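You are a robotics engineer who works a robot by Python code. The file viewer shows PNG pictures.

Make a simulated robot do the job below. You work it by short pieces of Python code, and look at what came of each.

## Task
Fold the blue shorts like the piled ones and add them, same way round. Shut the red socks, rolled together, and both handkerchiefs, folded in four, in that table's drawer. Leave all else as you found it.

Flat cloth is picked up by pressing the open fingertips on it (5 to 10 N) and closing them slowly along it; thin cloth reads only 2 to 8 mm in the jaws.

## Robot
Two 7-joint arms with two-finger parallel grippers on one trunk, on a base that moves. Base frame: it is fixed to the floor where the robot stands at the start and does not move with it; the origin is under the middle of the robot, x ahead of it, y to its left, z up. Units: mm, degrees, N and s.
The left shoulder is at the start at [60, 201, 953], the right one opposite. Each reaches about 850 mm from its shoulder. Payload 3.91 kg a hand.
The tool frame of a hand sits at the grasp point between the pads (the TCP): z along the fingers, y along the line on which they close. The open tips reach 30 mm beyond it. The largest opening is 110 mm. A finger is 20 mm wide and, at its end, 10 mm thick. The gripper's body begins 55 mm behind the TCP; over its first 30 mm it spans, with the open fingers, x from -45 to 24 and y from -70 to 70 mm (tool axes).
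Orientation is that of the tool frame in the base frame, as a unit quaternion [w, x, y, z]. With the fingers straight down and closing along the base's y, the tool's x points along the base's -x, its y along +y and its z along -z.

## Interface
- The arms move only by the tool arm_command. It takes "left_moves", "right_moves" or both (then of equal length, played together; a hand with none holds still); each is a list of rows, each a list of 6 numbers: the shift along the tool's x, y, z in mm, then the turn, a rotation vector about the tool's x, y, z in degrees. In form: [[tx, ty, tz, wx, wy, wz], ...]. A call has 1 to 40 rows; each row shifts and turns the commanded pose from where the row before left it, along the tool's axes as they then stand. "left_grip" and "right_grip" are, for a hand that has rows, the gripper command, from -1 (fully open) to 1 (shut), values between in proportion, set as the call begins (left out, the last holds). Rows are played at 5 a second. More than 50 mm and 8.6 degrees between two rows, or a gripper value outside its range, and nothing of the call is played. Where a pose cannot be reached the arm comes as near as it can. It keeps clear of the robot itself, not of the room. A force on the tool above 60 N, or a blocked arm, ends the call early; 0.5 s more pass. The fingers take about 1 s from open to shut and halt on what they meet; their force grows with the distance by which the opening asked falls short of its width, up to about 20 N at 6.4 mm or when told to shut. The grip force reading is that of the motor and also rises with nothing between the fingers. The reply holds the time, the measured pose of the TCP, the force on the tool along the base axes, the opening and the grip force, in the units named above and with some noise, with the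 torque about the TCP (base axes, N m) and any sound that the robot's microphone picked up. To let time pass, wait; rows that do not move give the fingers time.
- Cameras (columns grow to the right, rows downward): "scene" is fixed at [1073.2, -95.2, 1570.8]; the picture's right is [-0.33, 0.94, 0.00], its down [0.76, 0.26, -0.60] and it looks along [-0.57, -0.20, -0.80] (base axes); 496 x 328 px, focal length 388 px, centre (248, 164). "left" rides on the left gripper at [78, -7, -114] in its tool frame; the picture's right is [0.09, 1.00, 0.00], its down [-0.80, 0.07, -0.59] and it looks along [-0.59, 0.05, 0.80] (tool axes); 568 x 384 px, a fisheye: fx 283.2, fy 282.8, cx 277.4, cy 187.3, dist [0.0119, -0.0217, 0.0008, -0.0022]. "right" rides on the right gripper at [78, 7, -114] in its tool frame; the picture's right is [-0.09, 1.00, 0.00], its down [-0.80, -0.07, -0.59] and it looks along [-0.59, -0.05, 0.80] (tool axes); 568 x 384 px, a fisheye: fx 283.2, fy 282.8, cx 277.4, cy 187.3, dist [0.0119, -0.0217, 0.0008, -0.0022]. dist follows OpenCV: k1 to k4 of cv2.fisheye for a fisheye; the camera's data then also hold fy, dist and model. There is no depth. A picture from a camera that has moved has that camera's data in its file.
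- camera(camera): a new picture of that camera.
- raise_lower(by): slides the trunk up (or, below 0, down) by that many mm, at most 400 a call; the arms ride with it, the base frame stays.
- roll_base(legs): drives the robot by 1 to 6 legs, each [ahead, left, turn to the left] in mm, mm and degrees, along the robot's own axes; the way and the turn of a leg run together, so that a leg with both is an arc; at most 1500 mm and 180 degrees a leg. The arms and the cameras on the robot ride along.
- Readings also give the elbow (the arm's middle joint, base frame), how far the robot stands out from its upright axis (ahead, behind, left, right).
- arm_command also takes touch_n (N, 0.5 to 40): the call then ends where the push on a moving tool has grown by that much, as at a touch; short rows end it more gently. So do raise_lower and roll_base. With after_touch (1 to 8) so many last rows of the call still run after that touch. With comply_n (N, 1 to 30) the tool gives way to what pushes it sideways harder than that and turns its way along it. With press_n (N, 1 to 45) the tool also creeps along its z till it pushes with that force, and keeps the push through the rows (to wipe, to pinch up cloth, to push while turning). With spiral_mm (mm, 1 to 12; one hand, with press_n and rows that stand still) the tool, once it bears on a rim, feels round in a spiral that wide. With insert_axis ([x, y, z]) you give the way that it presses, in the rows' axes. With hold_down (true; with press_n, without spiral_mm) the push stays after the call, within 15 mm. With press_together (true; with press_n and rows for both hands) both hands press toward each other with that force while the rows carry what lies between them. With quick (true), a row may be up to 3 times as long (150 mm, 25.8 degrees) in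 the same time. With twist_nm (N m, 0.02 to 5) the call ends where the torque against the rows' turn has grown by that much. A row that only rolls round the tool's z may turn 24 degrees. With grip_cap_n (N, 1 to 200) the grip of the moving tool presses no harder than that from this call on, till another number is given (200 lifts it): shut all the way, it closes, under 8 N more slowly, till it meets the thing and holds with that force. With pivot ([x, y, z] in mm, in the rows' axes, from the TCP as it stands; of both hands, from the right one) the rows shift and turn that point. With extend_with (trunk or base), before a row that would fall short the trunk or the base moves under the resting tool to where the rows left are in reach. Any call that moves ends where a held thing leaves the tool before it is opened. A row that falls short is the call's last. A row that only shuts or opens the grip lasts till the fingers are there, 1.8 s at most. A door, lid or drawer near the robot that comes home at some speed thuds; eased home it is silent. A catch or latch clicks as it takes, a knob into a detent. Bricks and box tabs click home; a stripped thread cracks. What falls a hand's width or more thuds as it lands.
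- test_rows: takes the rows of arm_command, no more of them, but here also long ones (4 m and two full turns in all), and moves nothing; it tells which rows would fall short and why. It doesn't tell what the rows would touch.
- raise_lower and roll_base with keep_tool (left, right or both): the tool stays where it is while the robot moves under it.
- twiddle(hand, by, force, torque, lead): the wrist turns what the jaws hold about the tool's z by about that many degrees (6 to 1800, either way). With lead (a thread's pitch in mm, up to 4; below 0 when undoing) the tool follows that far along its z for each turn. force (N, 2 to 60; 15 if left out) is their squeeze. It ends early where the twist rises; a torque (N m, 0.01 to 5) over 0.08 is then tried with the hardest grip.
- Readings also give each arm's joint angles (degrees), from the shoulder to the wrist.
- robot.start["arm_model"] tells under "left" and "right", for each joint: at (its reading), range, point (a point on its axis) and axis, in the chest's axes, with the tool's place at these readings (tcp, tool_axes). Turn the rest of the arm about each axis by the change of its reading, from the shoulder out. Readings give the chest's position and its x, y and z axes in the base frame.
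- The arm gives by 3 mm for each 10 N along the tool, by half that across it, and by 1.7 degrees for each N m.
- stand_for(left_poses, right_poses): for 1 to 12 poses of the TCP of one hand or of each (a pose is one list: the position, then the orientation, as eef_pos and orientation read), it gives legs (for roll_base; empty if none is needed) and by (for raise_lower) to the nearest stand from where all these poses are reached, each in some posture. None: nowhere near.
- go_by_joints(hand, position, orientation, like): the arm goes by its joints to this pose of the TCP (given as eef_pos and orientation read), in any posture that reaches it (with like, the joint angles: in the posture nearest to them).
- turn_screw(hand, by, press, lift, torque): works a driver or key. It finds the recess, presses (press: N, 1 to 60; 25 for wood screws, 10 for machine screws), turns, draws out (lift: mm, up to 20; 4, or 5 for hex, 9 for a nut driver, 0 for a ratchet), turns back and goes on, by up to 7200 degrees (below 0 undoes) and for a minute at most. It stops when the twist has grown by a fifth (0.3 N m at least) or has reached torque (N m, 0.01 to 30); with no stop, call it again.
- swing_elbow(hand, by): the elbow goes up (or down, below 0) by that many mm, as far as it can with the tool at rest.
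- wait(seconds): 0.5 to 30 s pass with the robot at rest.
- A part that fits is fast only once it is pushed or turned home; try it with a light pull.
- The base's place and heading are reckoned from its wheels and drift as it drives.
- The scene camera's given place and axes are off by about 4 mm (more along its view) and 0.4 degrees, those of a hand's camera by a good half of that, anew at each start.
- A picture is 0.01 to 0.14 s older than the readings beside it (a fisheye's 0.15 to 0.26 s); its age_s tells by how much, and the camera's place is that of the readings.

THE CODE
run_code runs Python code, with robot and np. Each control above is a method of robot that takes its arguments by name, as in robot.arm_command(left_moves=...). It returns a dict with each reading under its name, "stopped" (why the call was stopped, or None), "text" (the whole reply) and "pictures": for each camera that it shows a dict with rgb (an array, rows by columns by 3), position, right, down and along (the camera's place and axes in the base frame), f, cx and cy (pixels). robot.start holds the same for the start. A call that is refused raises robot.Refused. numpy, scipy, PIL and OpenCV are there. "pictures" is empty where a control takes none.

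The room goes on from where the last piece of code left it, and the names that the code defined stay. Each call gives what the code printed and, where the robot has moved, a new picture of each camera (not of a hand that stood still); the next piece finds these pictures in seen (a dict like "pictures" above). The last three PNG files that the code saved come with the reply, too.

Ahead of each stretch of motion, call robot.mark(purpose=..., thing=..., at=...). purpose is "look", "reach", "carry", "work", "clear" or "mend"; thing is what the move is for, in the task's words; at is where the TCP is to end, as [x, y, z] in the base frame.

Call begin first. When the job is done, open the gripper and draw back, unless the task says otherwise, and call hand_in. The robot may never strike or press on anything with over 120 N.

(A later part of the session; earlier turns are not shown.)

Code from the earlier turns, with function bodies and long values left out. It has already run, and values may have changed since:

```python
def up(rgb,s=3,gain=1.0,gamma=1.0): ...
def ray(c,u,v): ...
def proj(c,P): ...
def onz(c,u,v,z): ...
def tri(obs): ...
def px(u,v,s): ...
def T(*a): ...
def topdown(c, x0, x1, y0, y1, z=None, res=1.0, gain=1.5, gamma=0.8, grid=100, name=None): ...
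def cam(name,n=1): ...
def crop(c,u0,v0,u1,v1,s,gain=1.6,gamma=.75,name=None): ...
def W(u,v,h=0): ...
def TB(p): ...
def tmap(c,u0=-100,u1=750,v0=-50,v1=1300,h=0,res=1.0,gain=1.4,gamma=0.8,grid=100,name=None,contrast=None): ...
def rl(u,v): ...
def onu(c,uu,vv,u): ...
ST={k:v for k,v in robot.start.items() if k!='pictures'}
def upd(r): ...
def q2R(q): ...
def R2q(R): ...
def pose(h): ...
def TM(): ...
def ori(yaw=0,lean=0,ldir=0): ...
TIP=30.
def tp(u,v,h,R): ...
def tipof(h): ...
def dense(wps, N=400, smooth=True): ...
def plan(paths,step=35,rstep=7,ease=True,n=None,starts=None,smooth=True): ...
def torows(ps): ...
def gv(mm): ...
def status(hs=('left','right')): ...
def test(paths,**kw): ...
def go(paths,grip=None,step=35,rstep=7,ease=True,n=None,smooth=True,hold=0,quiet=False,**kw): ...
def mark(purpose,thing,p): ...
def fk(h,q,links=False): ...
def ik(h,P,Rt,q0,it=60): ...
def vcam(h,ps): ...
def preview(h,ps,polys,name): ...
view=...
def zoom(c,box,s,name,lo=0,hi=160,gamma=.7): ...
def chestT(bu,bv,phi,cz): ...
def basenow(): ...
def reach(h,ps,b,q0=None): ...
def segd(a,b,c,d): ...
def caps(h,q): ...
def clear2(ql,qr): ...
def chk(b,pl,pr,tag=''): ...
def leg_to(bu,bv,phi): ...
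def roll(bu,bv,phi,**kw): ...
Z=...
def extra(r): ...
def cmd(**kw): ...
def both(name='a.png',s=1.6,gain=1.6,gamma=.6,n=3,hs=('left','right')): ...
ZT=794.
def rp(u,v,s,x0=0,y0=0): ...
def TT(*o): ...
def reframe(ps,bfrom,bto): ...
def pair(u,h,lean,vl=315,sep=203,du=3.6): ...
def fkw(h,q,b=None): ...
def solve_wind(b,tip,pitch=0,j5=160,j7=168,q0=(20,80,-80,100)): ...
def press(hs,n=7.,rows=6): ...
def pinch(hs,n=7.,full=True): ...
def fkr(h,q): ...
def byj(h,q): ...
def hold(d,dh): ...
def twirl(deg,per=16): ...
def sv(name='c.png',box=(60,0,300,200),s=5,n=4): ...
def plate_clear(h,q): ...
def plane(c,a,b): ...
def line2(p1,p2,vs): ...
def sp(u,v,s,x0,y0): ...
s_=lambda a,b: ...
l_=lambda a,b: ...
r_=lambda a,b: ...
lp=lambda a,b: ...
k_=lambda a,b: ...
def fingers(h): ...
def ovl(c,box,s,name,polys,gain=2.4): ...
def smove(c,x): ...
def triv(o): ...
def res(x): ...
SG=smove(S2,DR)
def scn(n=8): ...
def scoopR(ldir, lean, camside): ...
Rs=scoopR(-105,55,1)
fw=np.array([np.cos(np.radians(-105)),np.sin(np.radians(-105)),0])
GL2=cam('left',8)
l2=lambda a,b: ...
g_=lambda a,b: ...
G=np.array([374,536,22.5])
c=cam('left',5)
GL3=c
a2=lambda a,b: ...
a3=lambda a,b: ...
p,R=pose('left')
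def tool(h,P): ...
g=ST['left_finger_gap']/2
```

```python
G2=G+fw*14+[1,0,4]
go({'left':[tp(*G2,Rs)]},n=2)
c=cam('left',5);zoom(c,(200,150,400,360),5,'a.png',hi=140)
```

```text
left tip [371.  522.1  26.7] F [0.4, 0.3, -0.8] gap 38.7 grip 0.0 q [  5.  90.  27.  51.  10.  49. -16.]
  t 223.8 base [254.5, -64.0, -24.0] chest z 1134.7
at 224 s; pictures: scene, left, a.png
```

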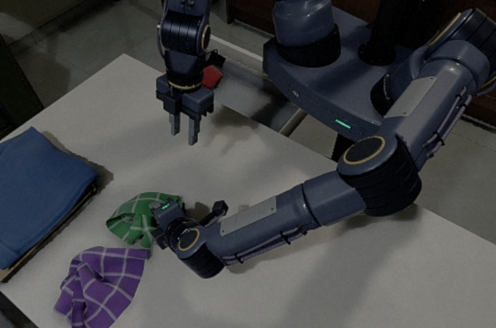

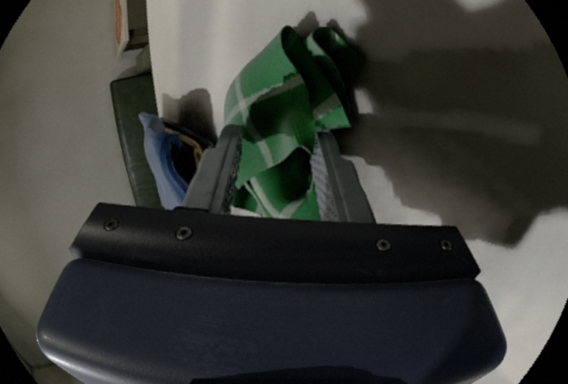

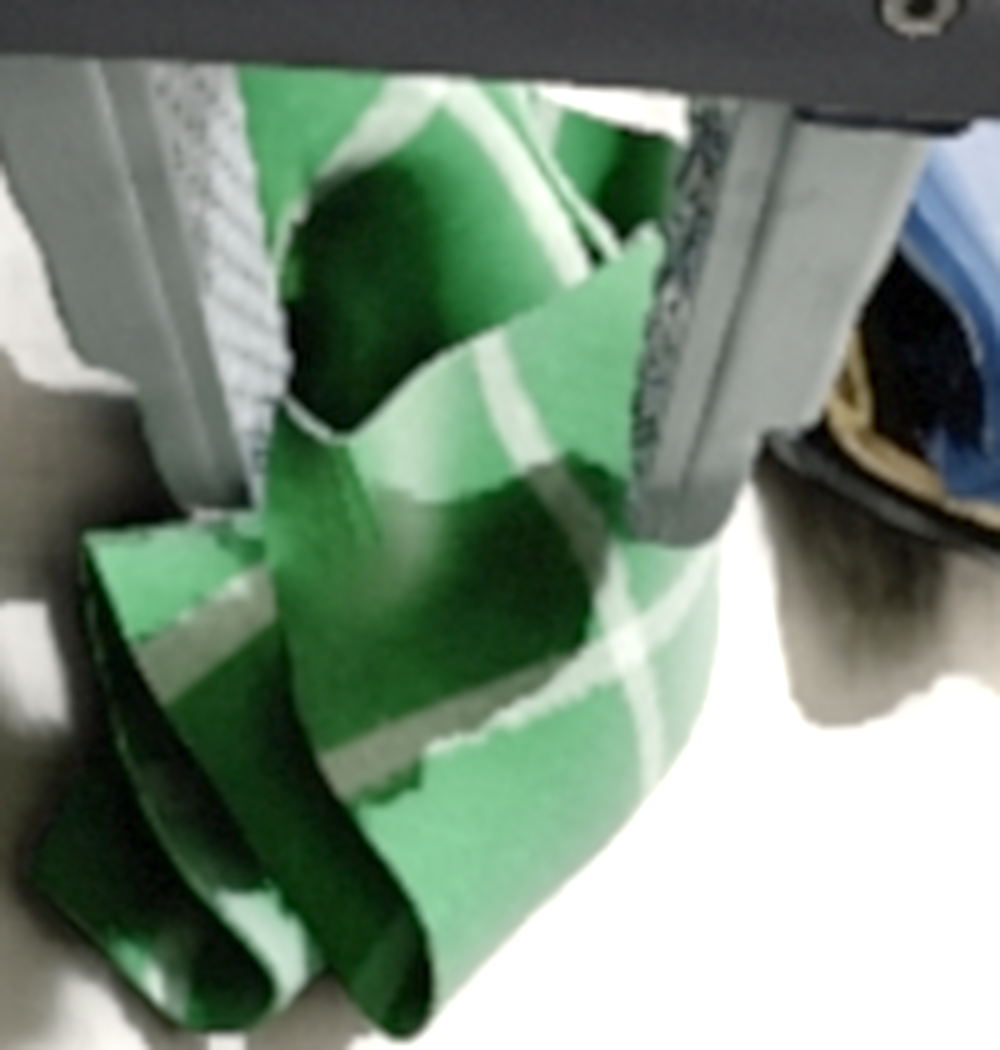

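```python
Rs2=scoopR(-105,66,1)
G3=G2-fw*2+[0,0,23]
r=test({'left':[tp(*G3,Rs2)]})
go({'left':[tp(*G3,Rs2)]},n=3)
c=cam('left',5);zoom(c,(200,150,400,360),5,'a.png',hi=140)
```

```text
every row is in reach
  left tip [372.4 525.4  49.2] F [0.7, 0.5, -0.9] gap 38.7 grip 0.1 q [ 10.  92.  33.  48.  13.  55. -22.]
  t 224.6 base [254.5, -64.0, -24.0] chest z 1134.7
at 225 s; pictures: scene, left, a.png
```

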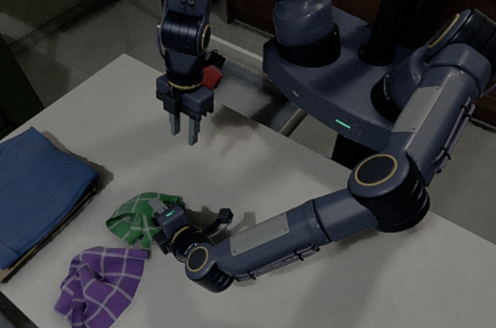

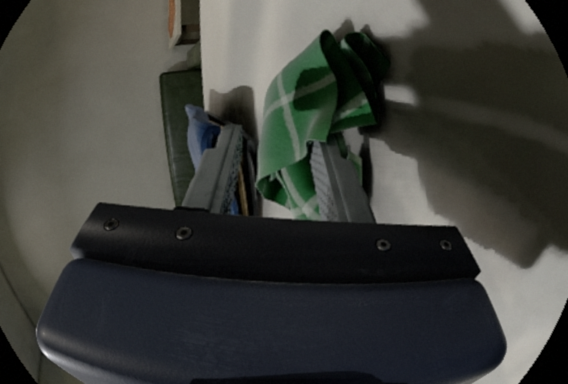

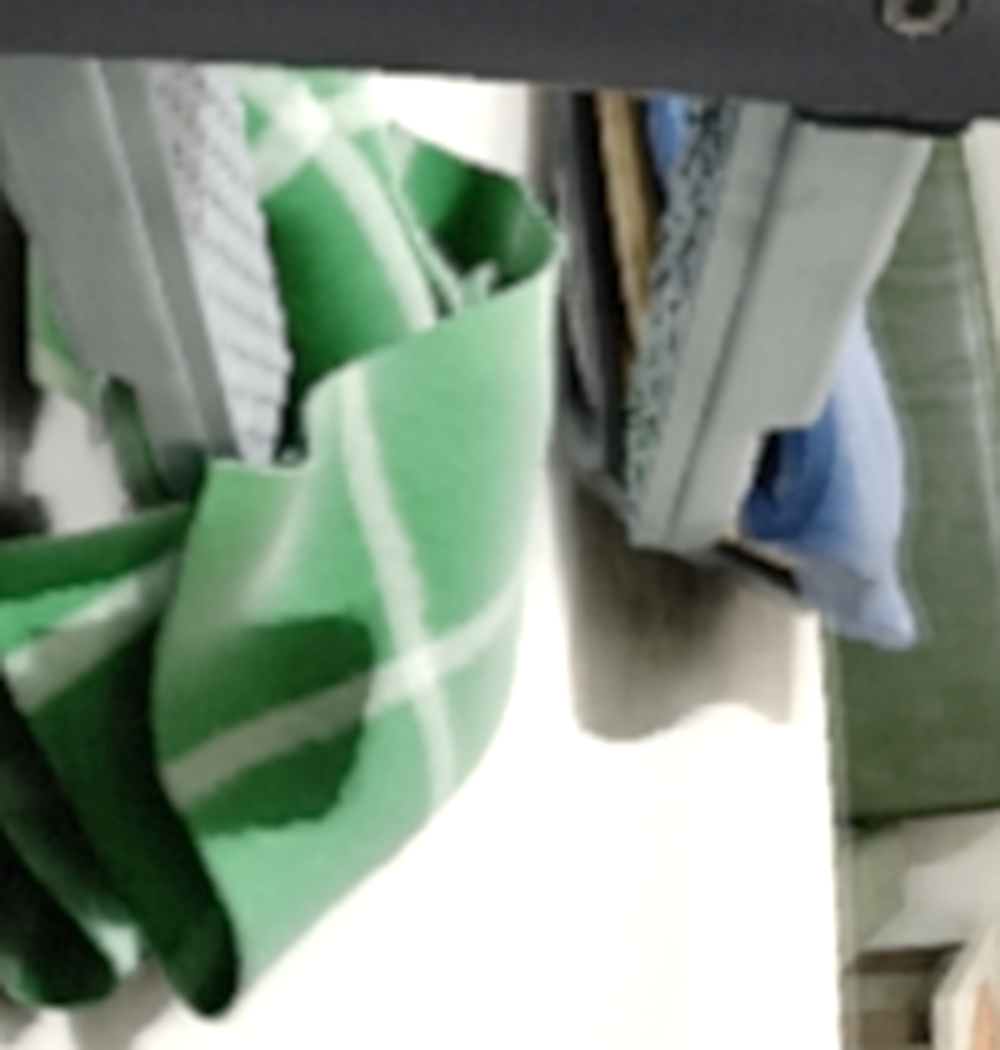

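```python
mark('mend','green handkerchief',tp(372,503,40,Rs2)[0])
go({'left':[tp(373.5,525,41,Rs2),tp(372,503,39.5,Rs2)]},n=4)
c=cam('left',5);zoom(c,(200,150,400,360),5,'a.png',hi=140)
```

```text
left tip [372.4 502.1  39.9] F [0.0, 0.6, -0.8] gap 38.7 grip 0.1 q [  7.  96.  33.  44.  13.  55. -22.]
  t 226.0 base [254.5, -64.0, -24.0] chest z 1134.7
at 226 s; pictures: scene, left, a.png
```

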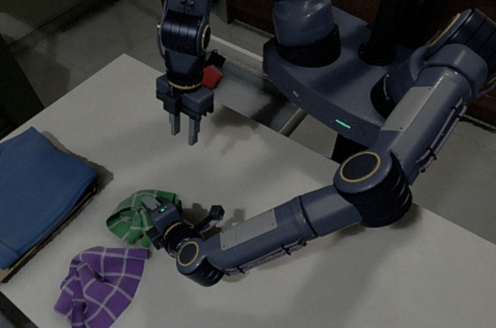

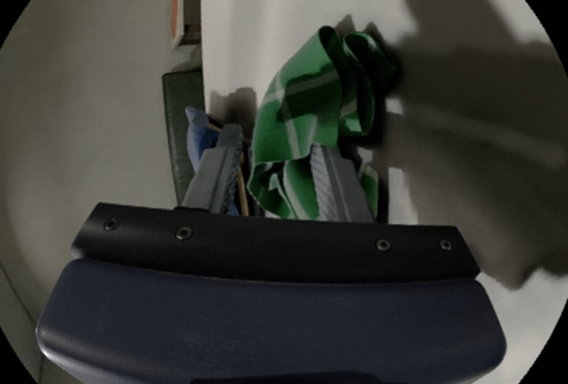

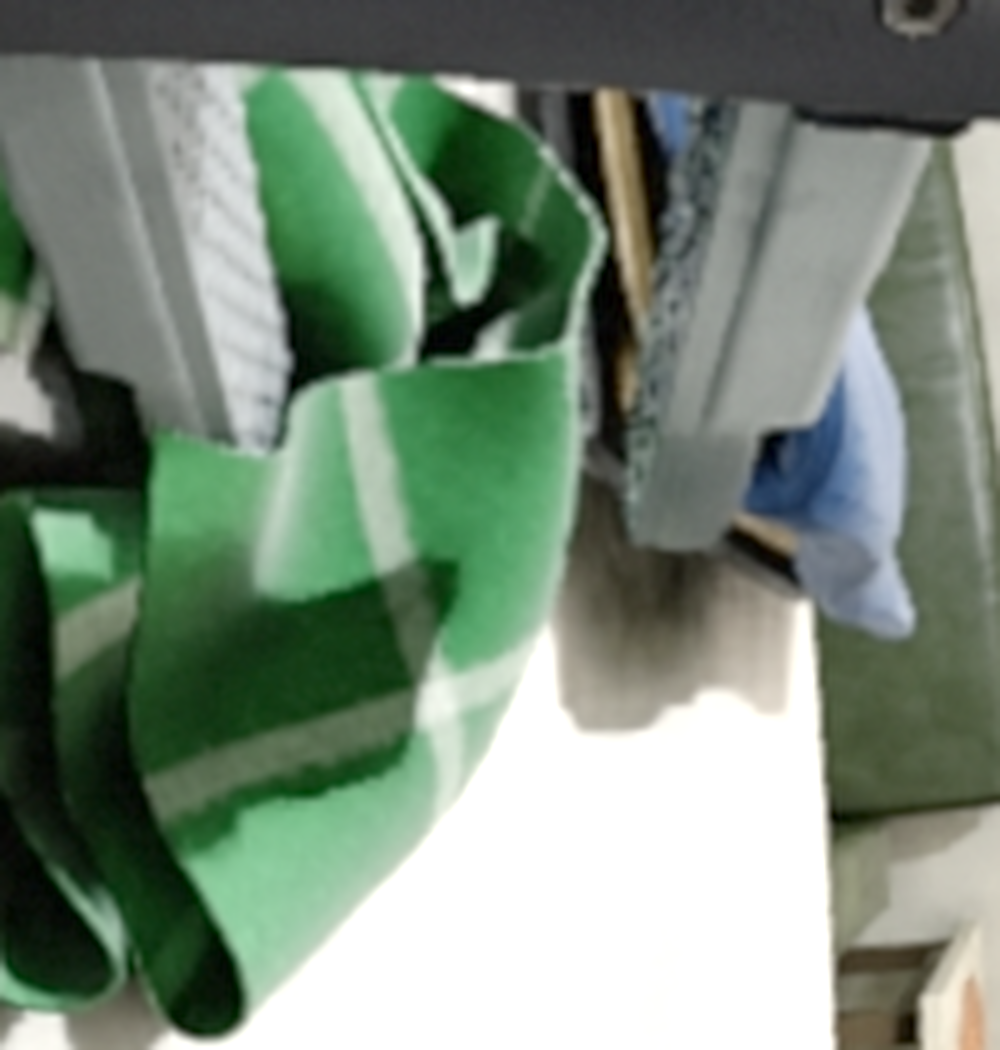

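```python
Rv=ori(-108,22,-108)
P=[tp(377,535,40,Rs2),tp(386,570,40,scoopR(-105,60,1)),tp(392,590,62,ori(-55,42,-105)),tp(390,585,62,Rv)]
r=test({'left':P})
if 'every row' in r['text']:
    mark('mend','green handkerchief',P[-1][0])
    go({'left':P},grip={'left':48},step=25,rstep=8)
    GL4=cam('left',6);zoom(GL4,(170,150,410,384),4.5,'a.png',hi=140)
    GR4=cam('right',6);zoom(GR4,(220,160,360,290),6,'b.png',hi=130)
```

```text
every row is in reach
  left tip [389.8 584.5  62.2] F [0.3, 0.3, -1.1] gap 47.8 grip 0.1 q [ -4.  77.  23.  55. -25.  55. -74.]
  t 229.9 base [254.5, -64.0, -24.0] chest z 1134.7
at 230 s; pictures: scene, left, a.png, b.png
```

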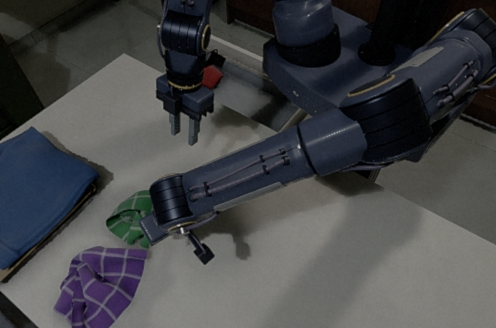

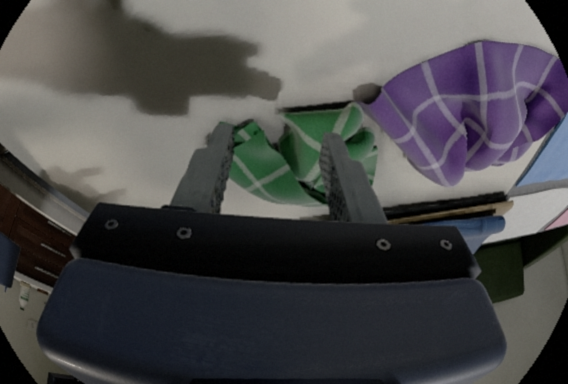

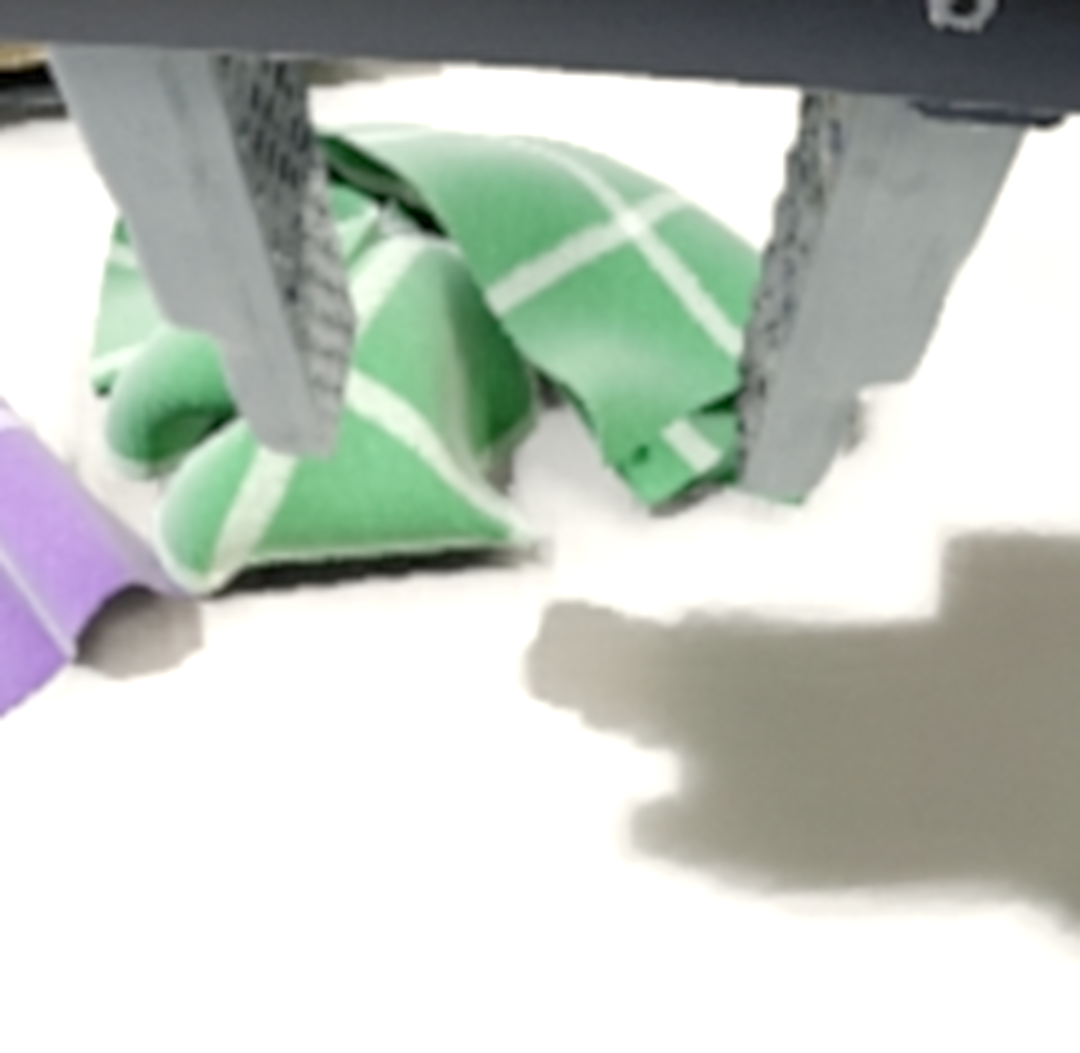

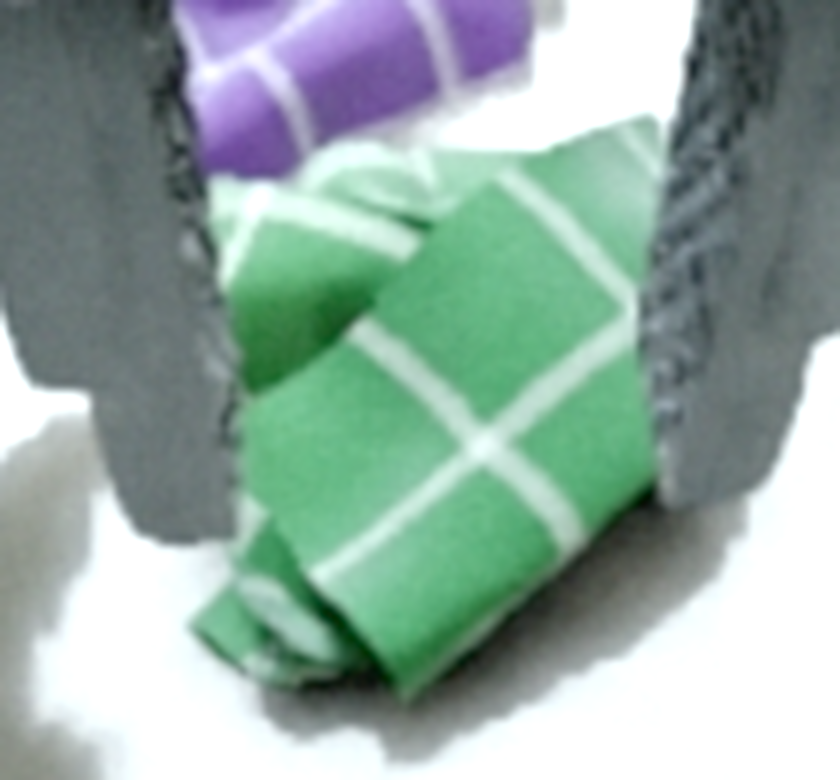

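```python
a4=lambda a,b:(GL4,*rp(a,b,4.5,170,150));b4=lambda a,b:(GR4,*rp(a,b,6,220,160))
print('line1');TT(a4(490,303),b4(355,325))
print('cross');TT(a4(627,222),b4(483,448))
print('edge line');TT(a4(752,365),b4(315,575))
print('low');TT(a4(800,503),b4(190,628))
for nm,px_ in [('A',(612,465)),('under',(650,508)),('edge mid',(545,365)),('edge2 mid',(690,408)),('B',(528,535)),('Bfold',(533,415))]:
    print(nm,[TB(onz(GL4,*a4(*px_)[1:],ZT+h)).round() for h in (-4,5,14)])
tmap(GL4,290,480,420,600,h=8,res=0.2,grid=20,gain=1.7,name='a.png')
zoom(GL4,(0,190,240,384),5,'b.png',hi=140)
```

```text
line1
[383.5 511.3  23.9] [2.5, 2.5]
cross
[348.8 488.   23.6] [2.2, 2.2]
edge line
[331.8 522.2   8.7] [2.5, 2.5]
low
[330.4 548.5  -5.3] [3.1, 3.1]
A [array([362., 534.,  -4.]), array([365., 544.,   5.]), array([369., 553.,  14.])]
under [array([358., 547.,  -4.]), array([362., 556.,   5.]), array([365., 564.,  14.])]
edge mid [array([368., 501.,  -4.]), array([370., 512.,   5.]), array([373., 523.,  14.])]
edge2 mid [array([342., 521.,  -4.]), array([346., 531.,   5.]), array([350., 541.,  14.])]
B [array([382., 549.,  -4.]), array([385., 558.,   5.]), array([387., 566.,  14.])]
Bfold [array([374., 517.,  -4.]), array([376., 527.,   5.]), array([379., 537.,  14.])]
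at 230 s; pictures: a.png, b.png
```

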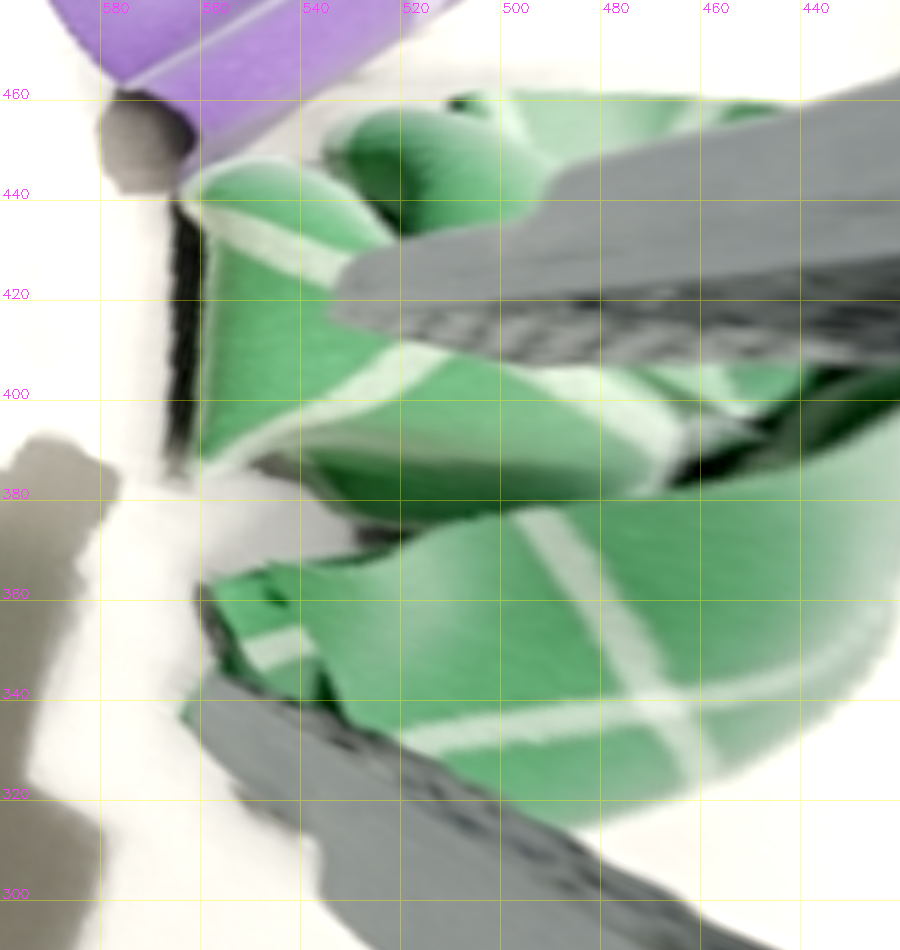

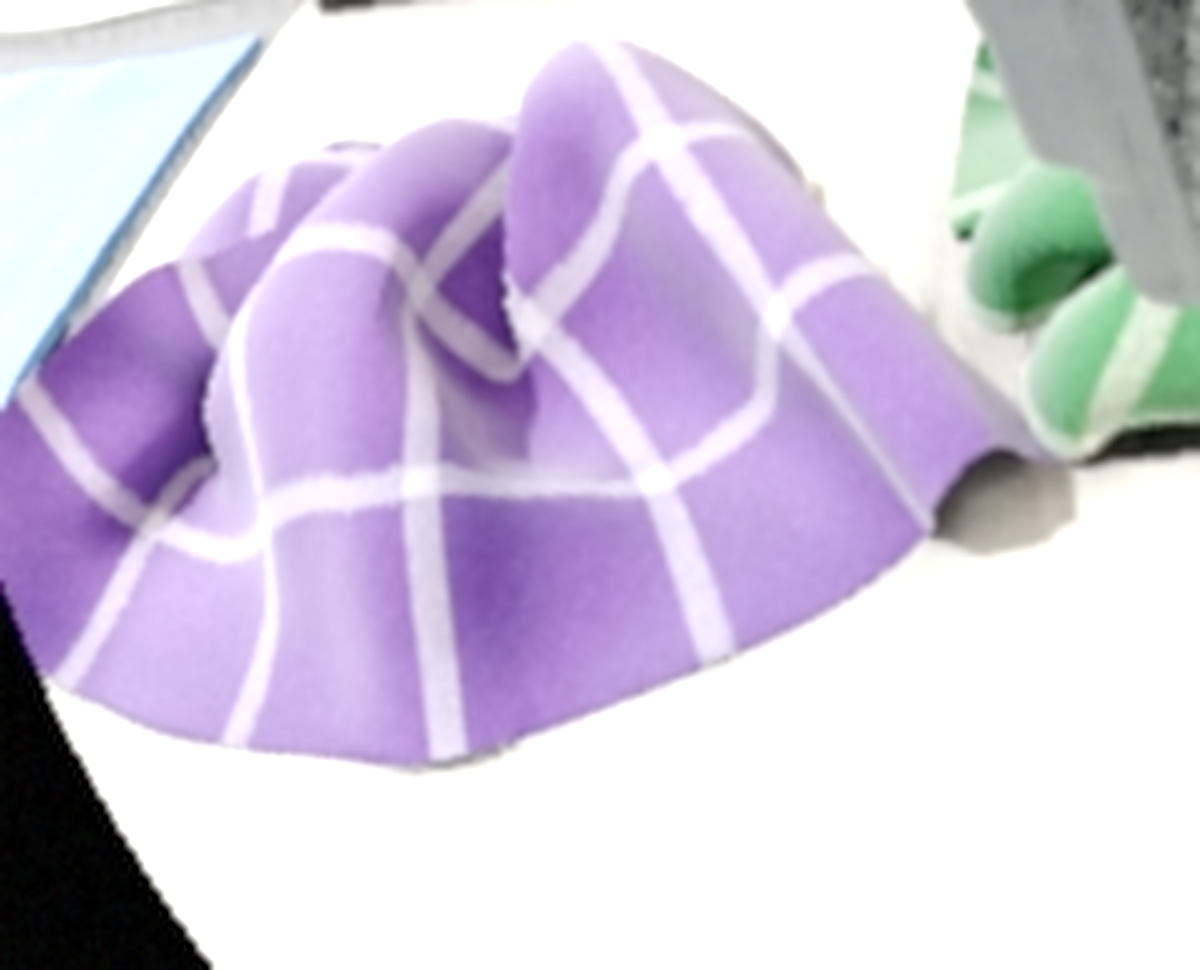

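```python
G=np.array([354,528,3.5])
mark('reach','green handkerchief',tp(*G,Rv)[0])
go({'left':[tp(358,540,28,Rv),tp(*G,Rv)]},grip={'left':42},step=20)
c=cam('left',5);zoom(c,(200,150,400,360),5,'a.png',hi=140)
```

```text
left tip [353.7 528.4   3.8] F [0.6, 0.6, -0.6] gap 41.9 grip 0.1 q [ -9.  85.  21.  54. -26.  48. -69.]
  t 231.5 base [254.5, -64.0, -24.0] chest z 1134.7
at 231 s; pictures: scene, left, a.png
```

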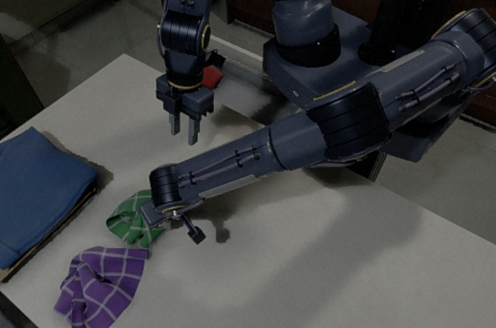

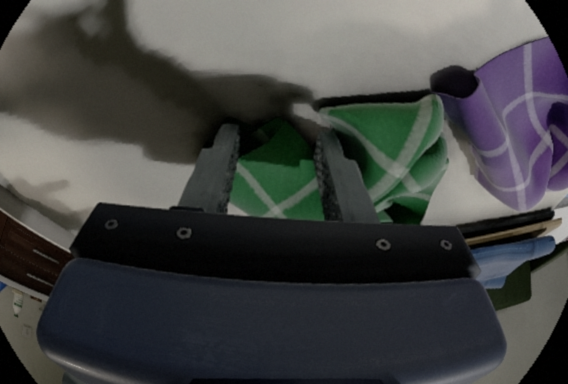

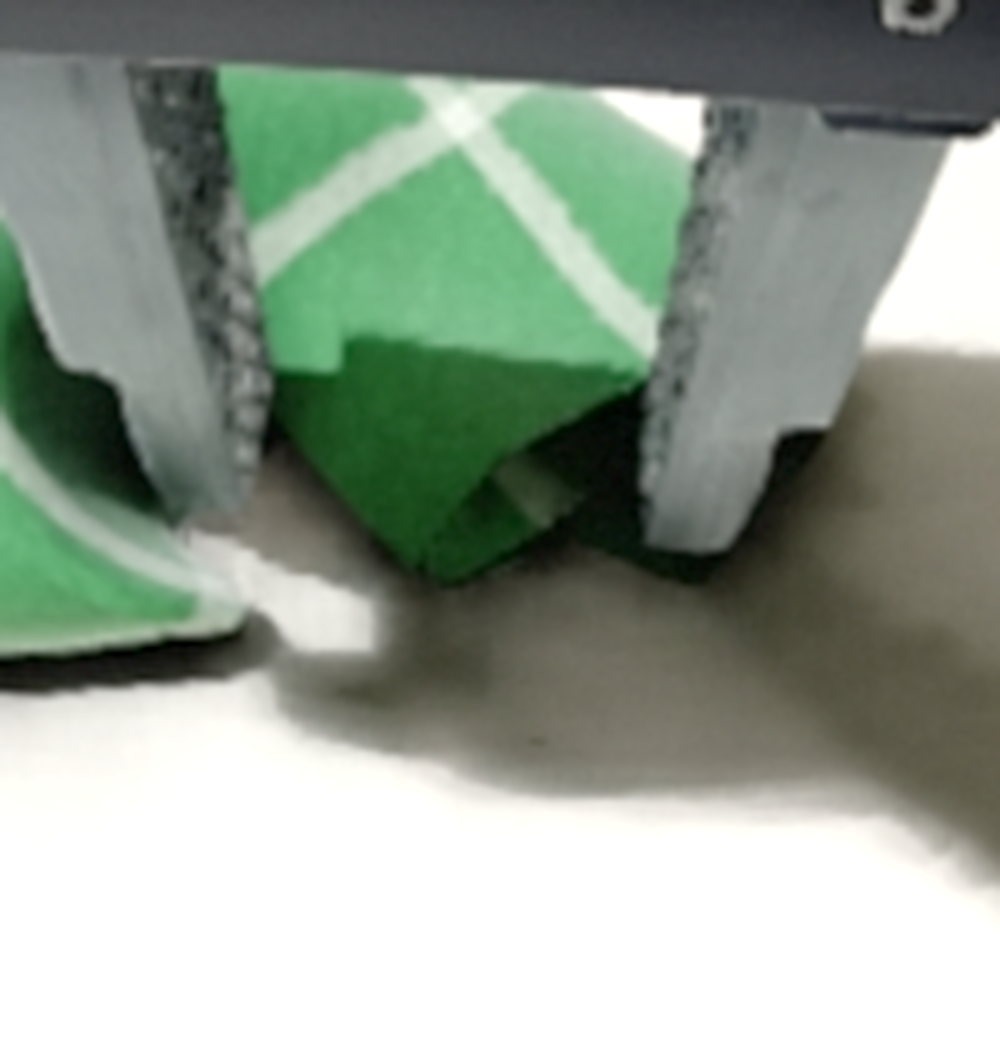

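```python
cmd(left_moves=[Z],left_grip=1,grip_cap_n=7.8);status(['left'])
cmd(left_moves=[Z],left_grip=1,grip_cap_n=200);status(['left'])
c=cam('left',5);zoom(c,(200,150,400,360),5,'a.png',hi=140)
```

```text
left tip [353.9 528.6   3. ] F [0.4, 0.5, -0.1] gap 2.1 grip 17.1 q [ -9.  85.  21.  54. -26.  48. -70.]
  t 233.8 base [254.5, -64.0, -24.0] chest z 1134.7
  left tip [353.8 528.4   3.1] F [0.3, 0.6, -0.4] gap 2.1 grip 17.1 q [ -9.  85.  21.  54. -26.  48. -70.]
  t 234.1 base [254.5, -64.0, -24.0] chest z 1134.7
at 234 s; pictures: scene, left, a.png
```

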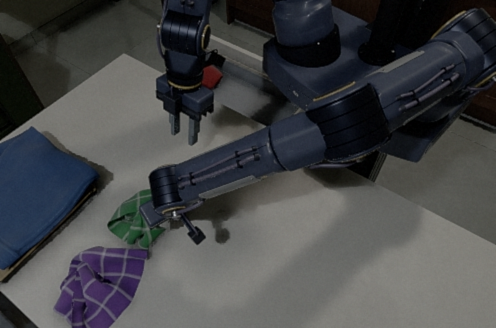

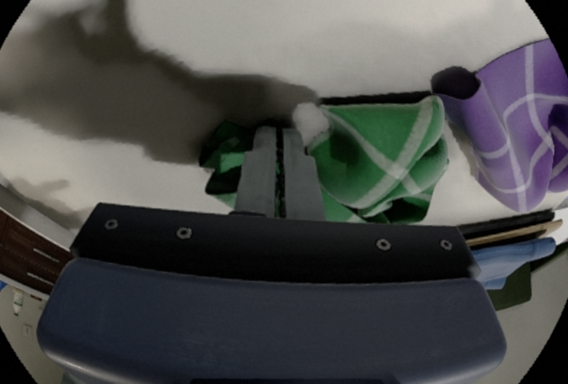

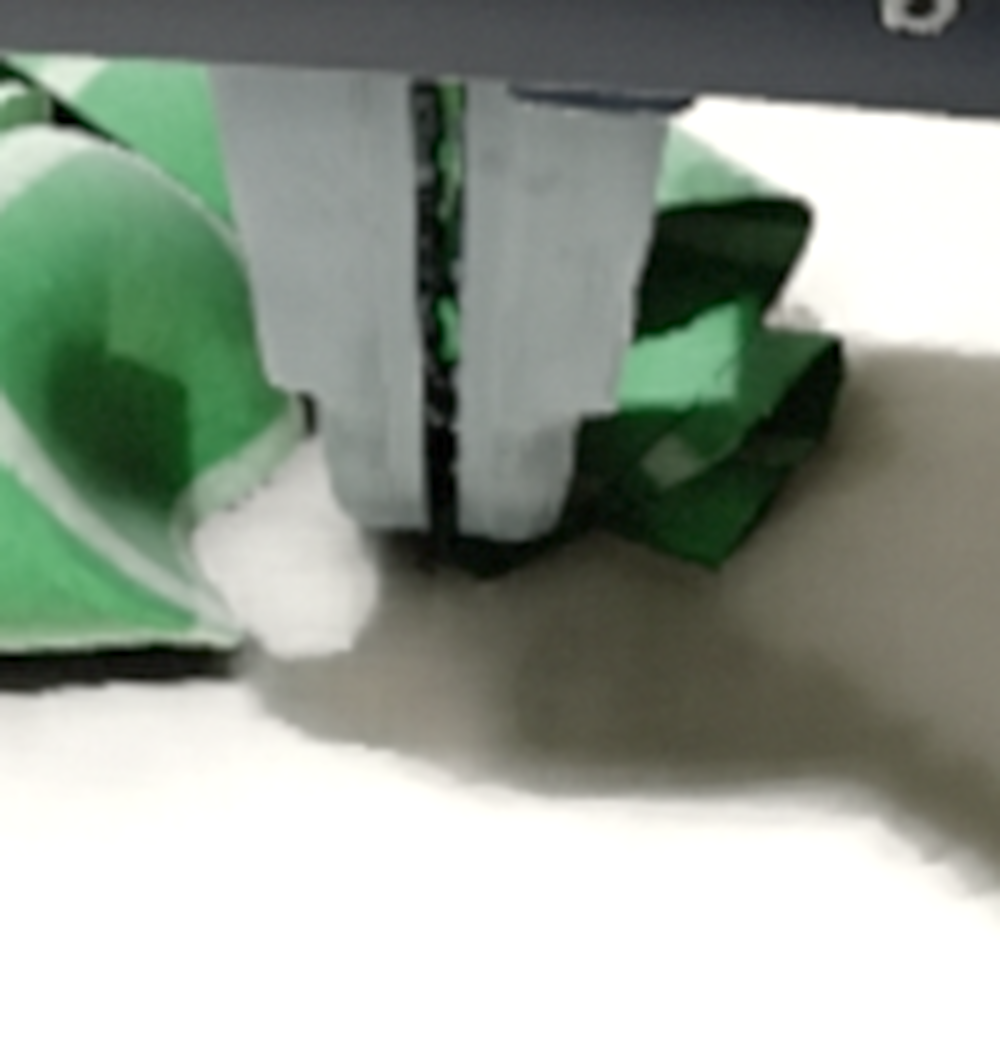

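```python
def pathclear(paths,**kw):
    pl=plan(paths,**kw);b=basenow();q={h:ST[h+'_joint angles'] for h in ('left','right')};out=[]
    for i in range(len(next(iter(pl.values())))):
        for h in pl: q[h]=reach(h,pl[h][i],b,q[h])[0]
        out.append(round(clear2(q['left'],q['right'])))
    print('clear',out);print({h:v.round() for h,v in q.items()})
PL=[tp(356,545,70,Rv),tp(345,630,200,ori(-100,15,-100)),tp(315,760,385,ori(-90,10,-90))]
PR=[tp(235,495,152,ori(5,12,5)),tp(235,500,170,ori(35,25,50)),tp(300,585,200,ori(90,72,90))]
r=test({'left':PL,'right':PR});pathclear({'left':PL,'right':PR})
```

```text
every row is in reach
clear [69, 72, 83, 85, 88, 99, 116, 135, 154, 165, 175, 184, 193, 202, 210, 217, 224, 229, 231]
{'left': array([ -9.,  27.,  14.,  75., -16.,  82., -58.]), 'right': array([ 45.,  73.,  60.,  82.,  -7.,  61., -99.])}
at 234 s; pictures: scene
```

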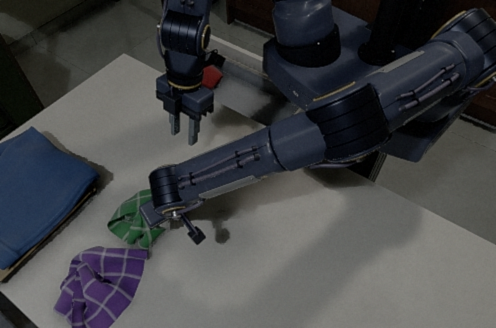

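```python
mark('carry','green handkerchief',PL[-1][0])
go({'left':PL,'right':PR},grip={'right':64},step=30,hold=2)
SH=scn();HL=cam('left',5);HR=cam('right',6)
view(HR,2,name='a.png');view(SH,2.5,name='b.png');view(HL,2,name='c.png')
```

```text
left tip [314.  759.9 385.9] F [0.0, 0.5, -0.8] gap 2.1 grip 17.8 q [ -5.  26.  21.  76. -19.  82. -56.]
  right tip [299.6 586.  200.9] F [1.1, -0.6, -0.7] gap 63.7 grip 0.1 q [  46.   71.   58.   84.   -5.   60. -100.]
  t 239.4 base [254.5, -64.0, -24.0] chest z 1134.3
at 241 s; pictures: scene, right, left, a.png, b.png, c.png
```

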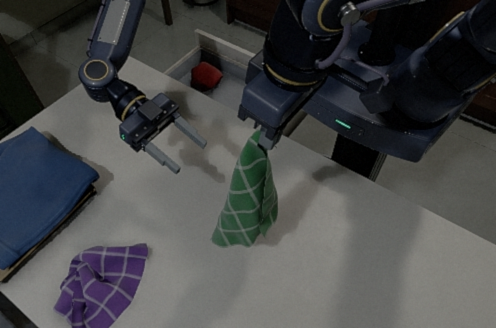

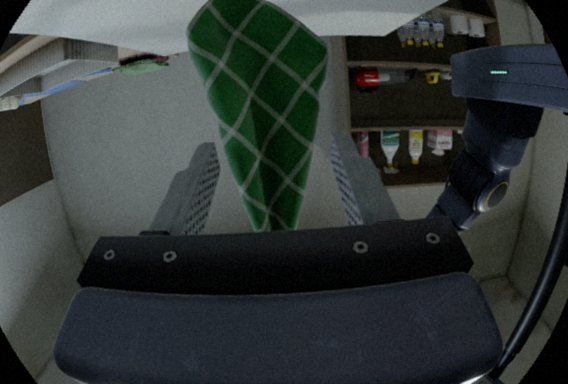

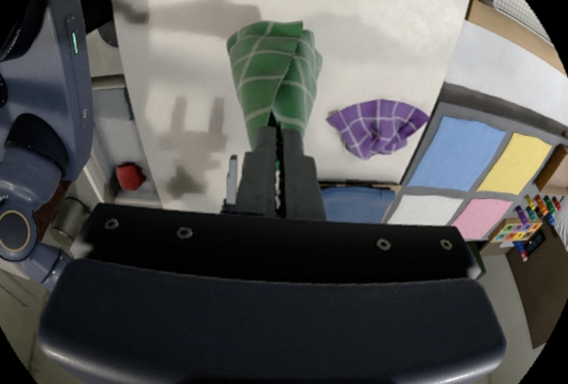

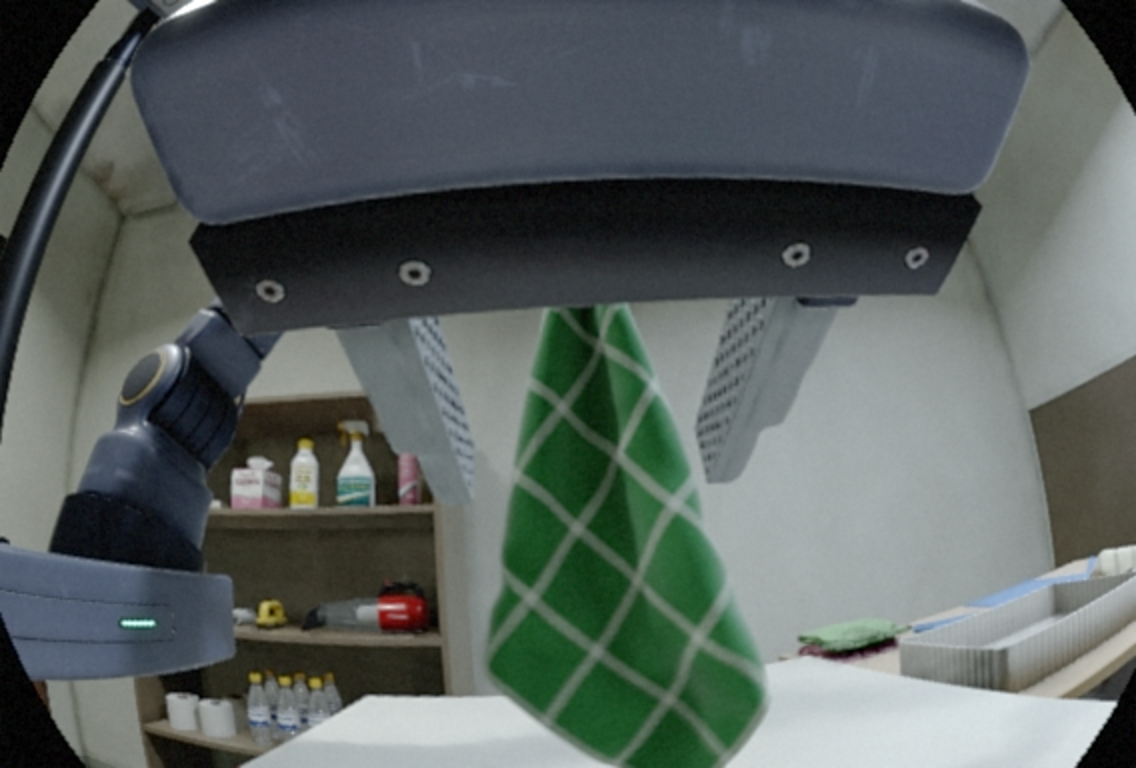

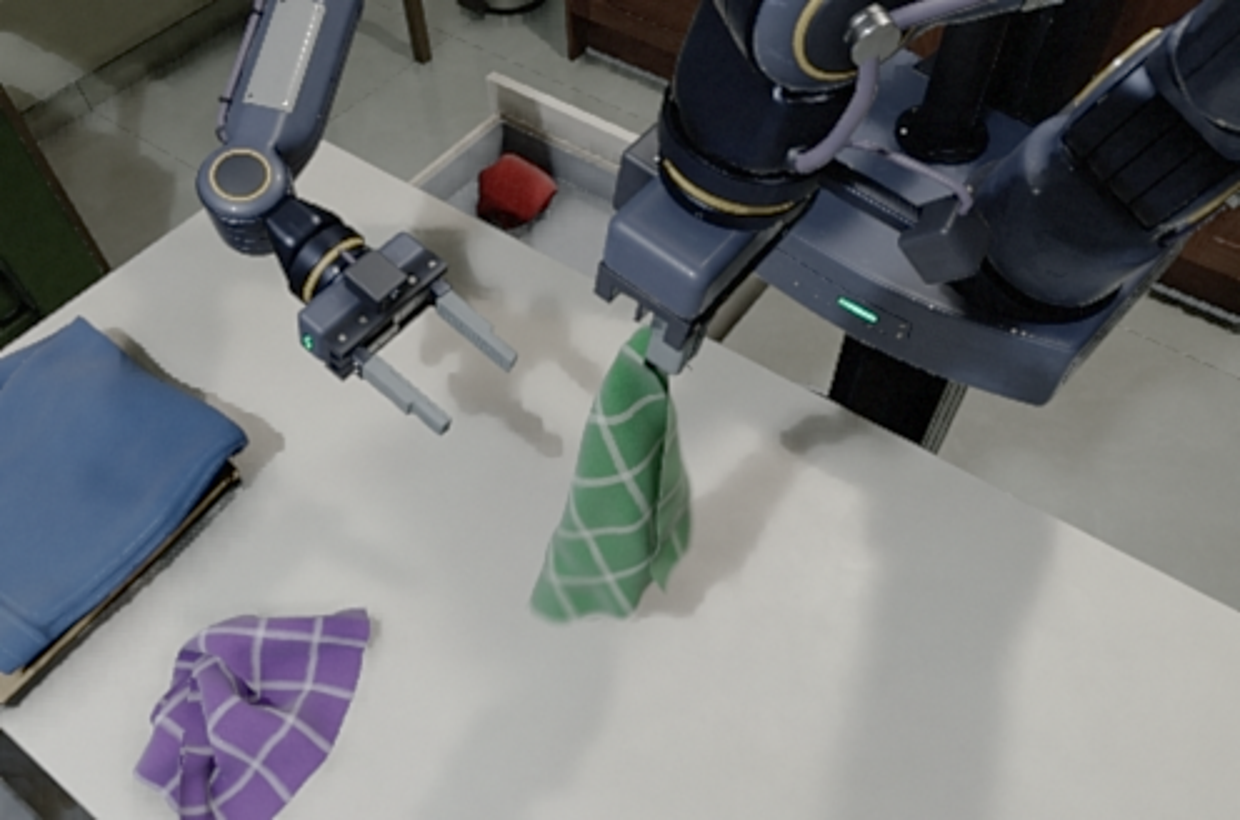

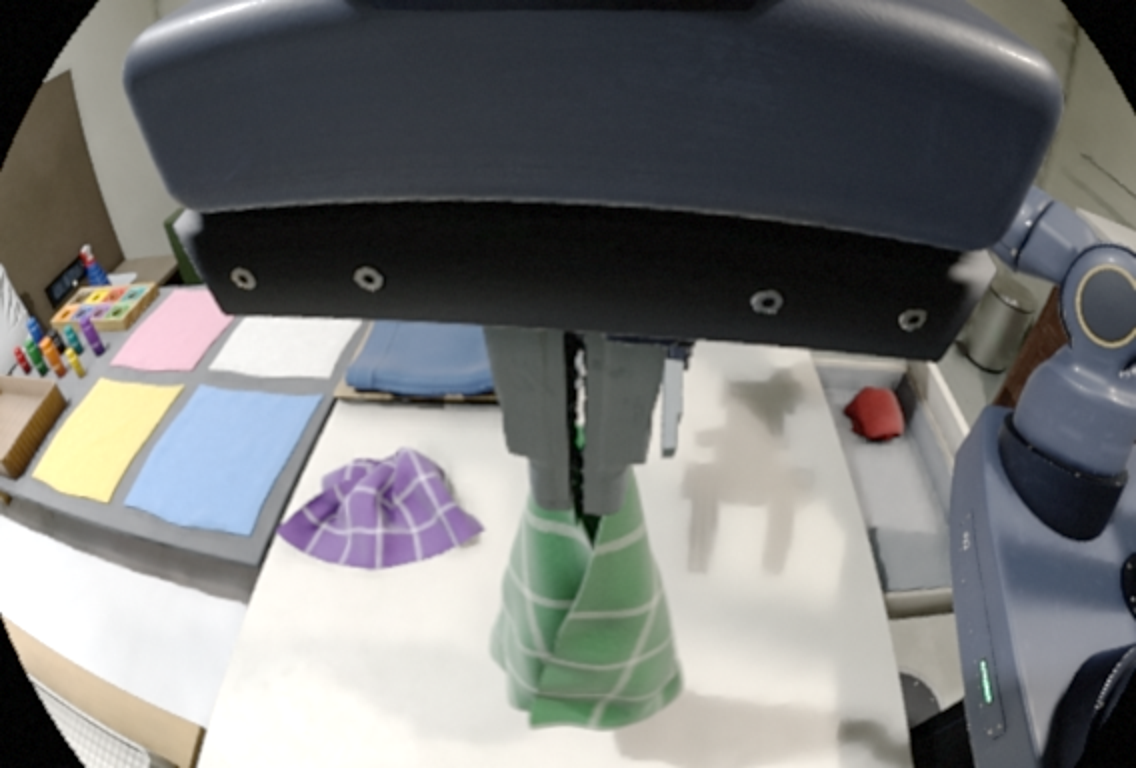

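```python
SH=scn(12);HL=cam('left',8);HR=cam('right',8)
crop(SH,200,120,300,260,8,gain=2.6,gamma=.7,name='a.png');zoom(HL,(225,235,365,384),7,'b.png',hi=150);zoom(HR,(220,140,410,384),4.5,'c.png',hi=110)
```

```text
at 242 s; pictures: a.png, b.png, c.png
```

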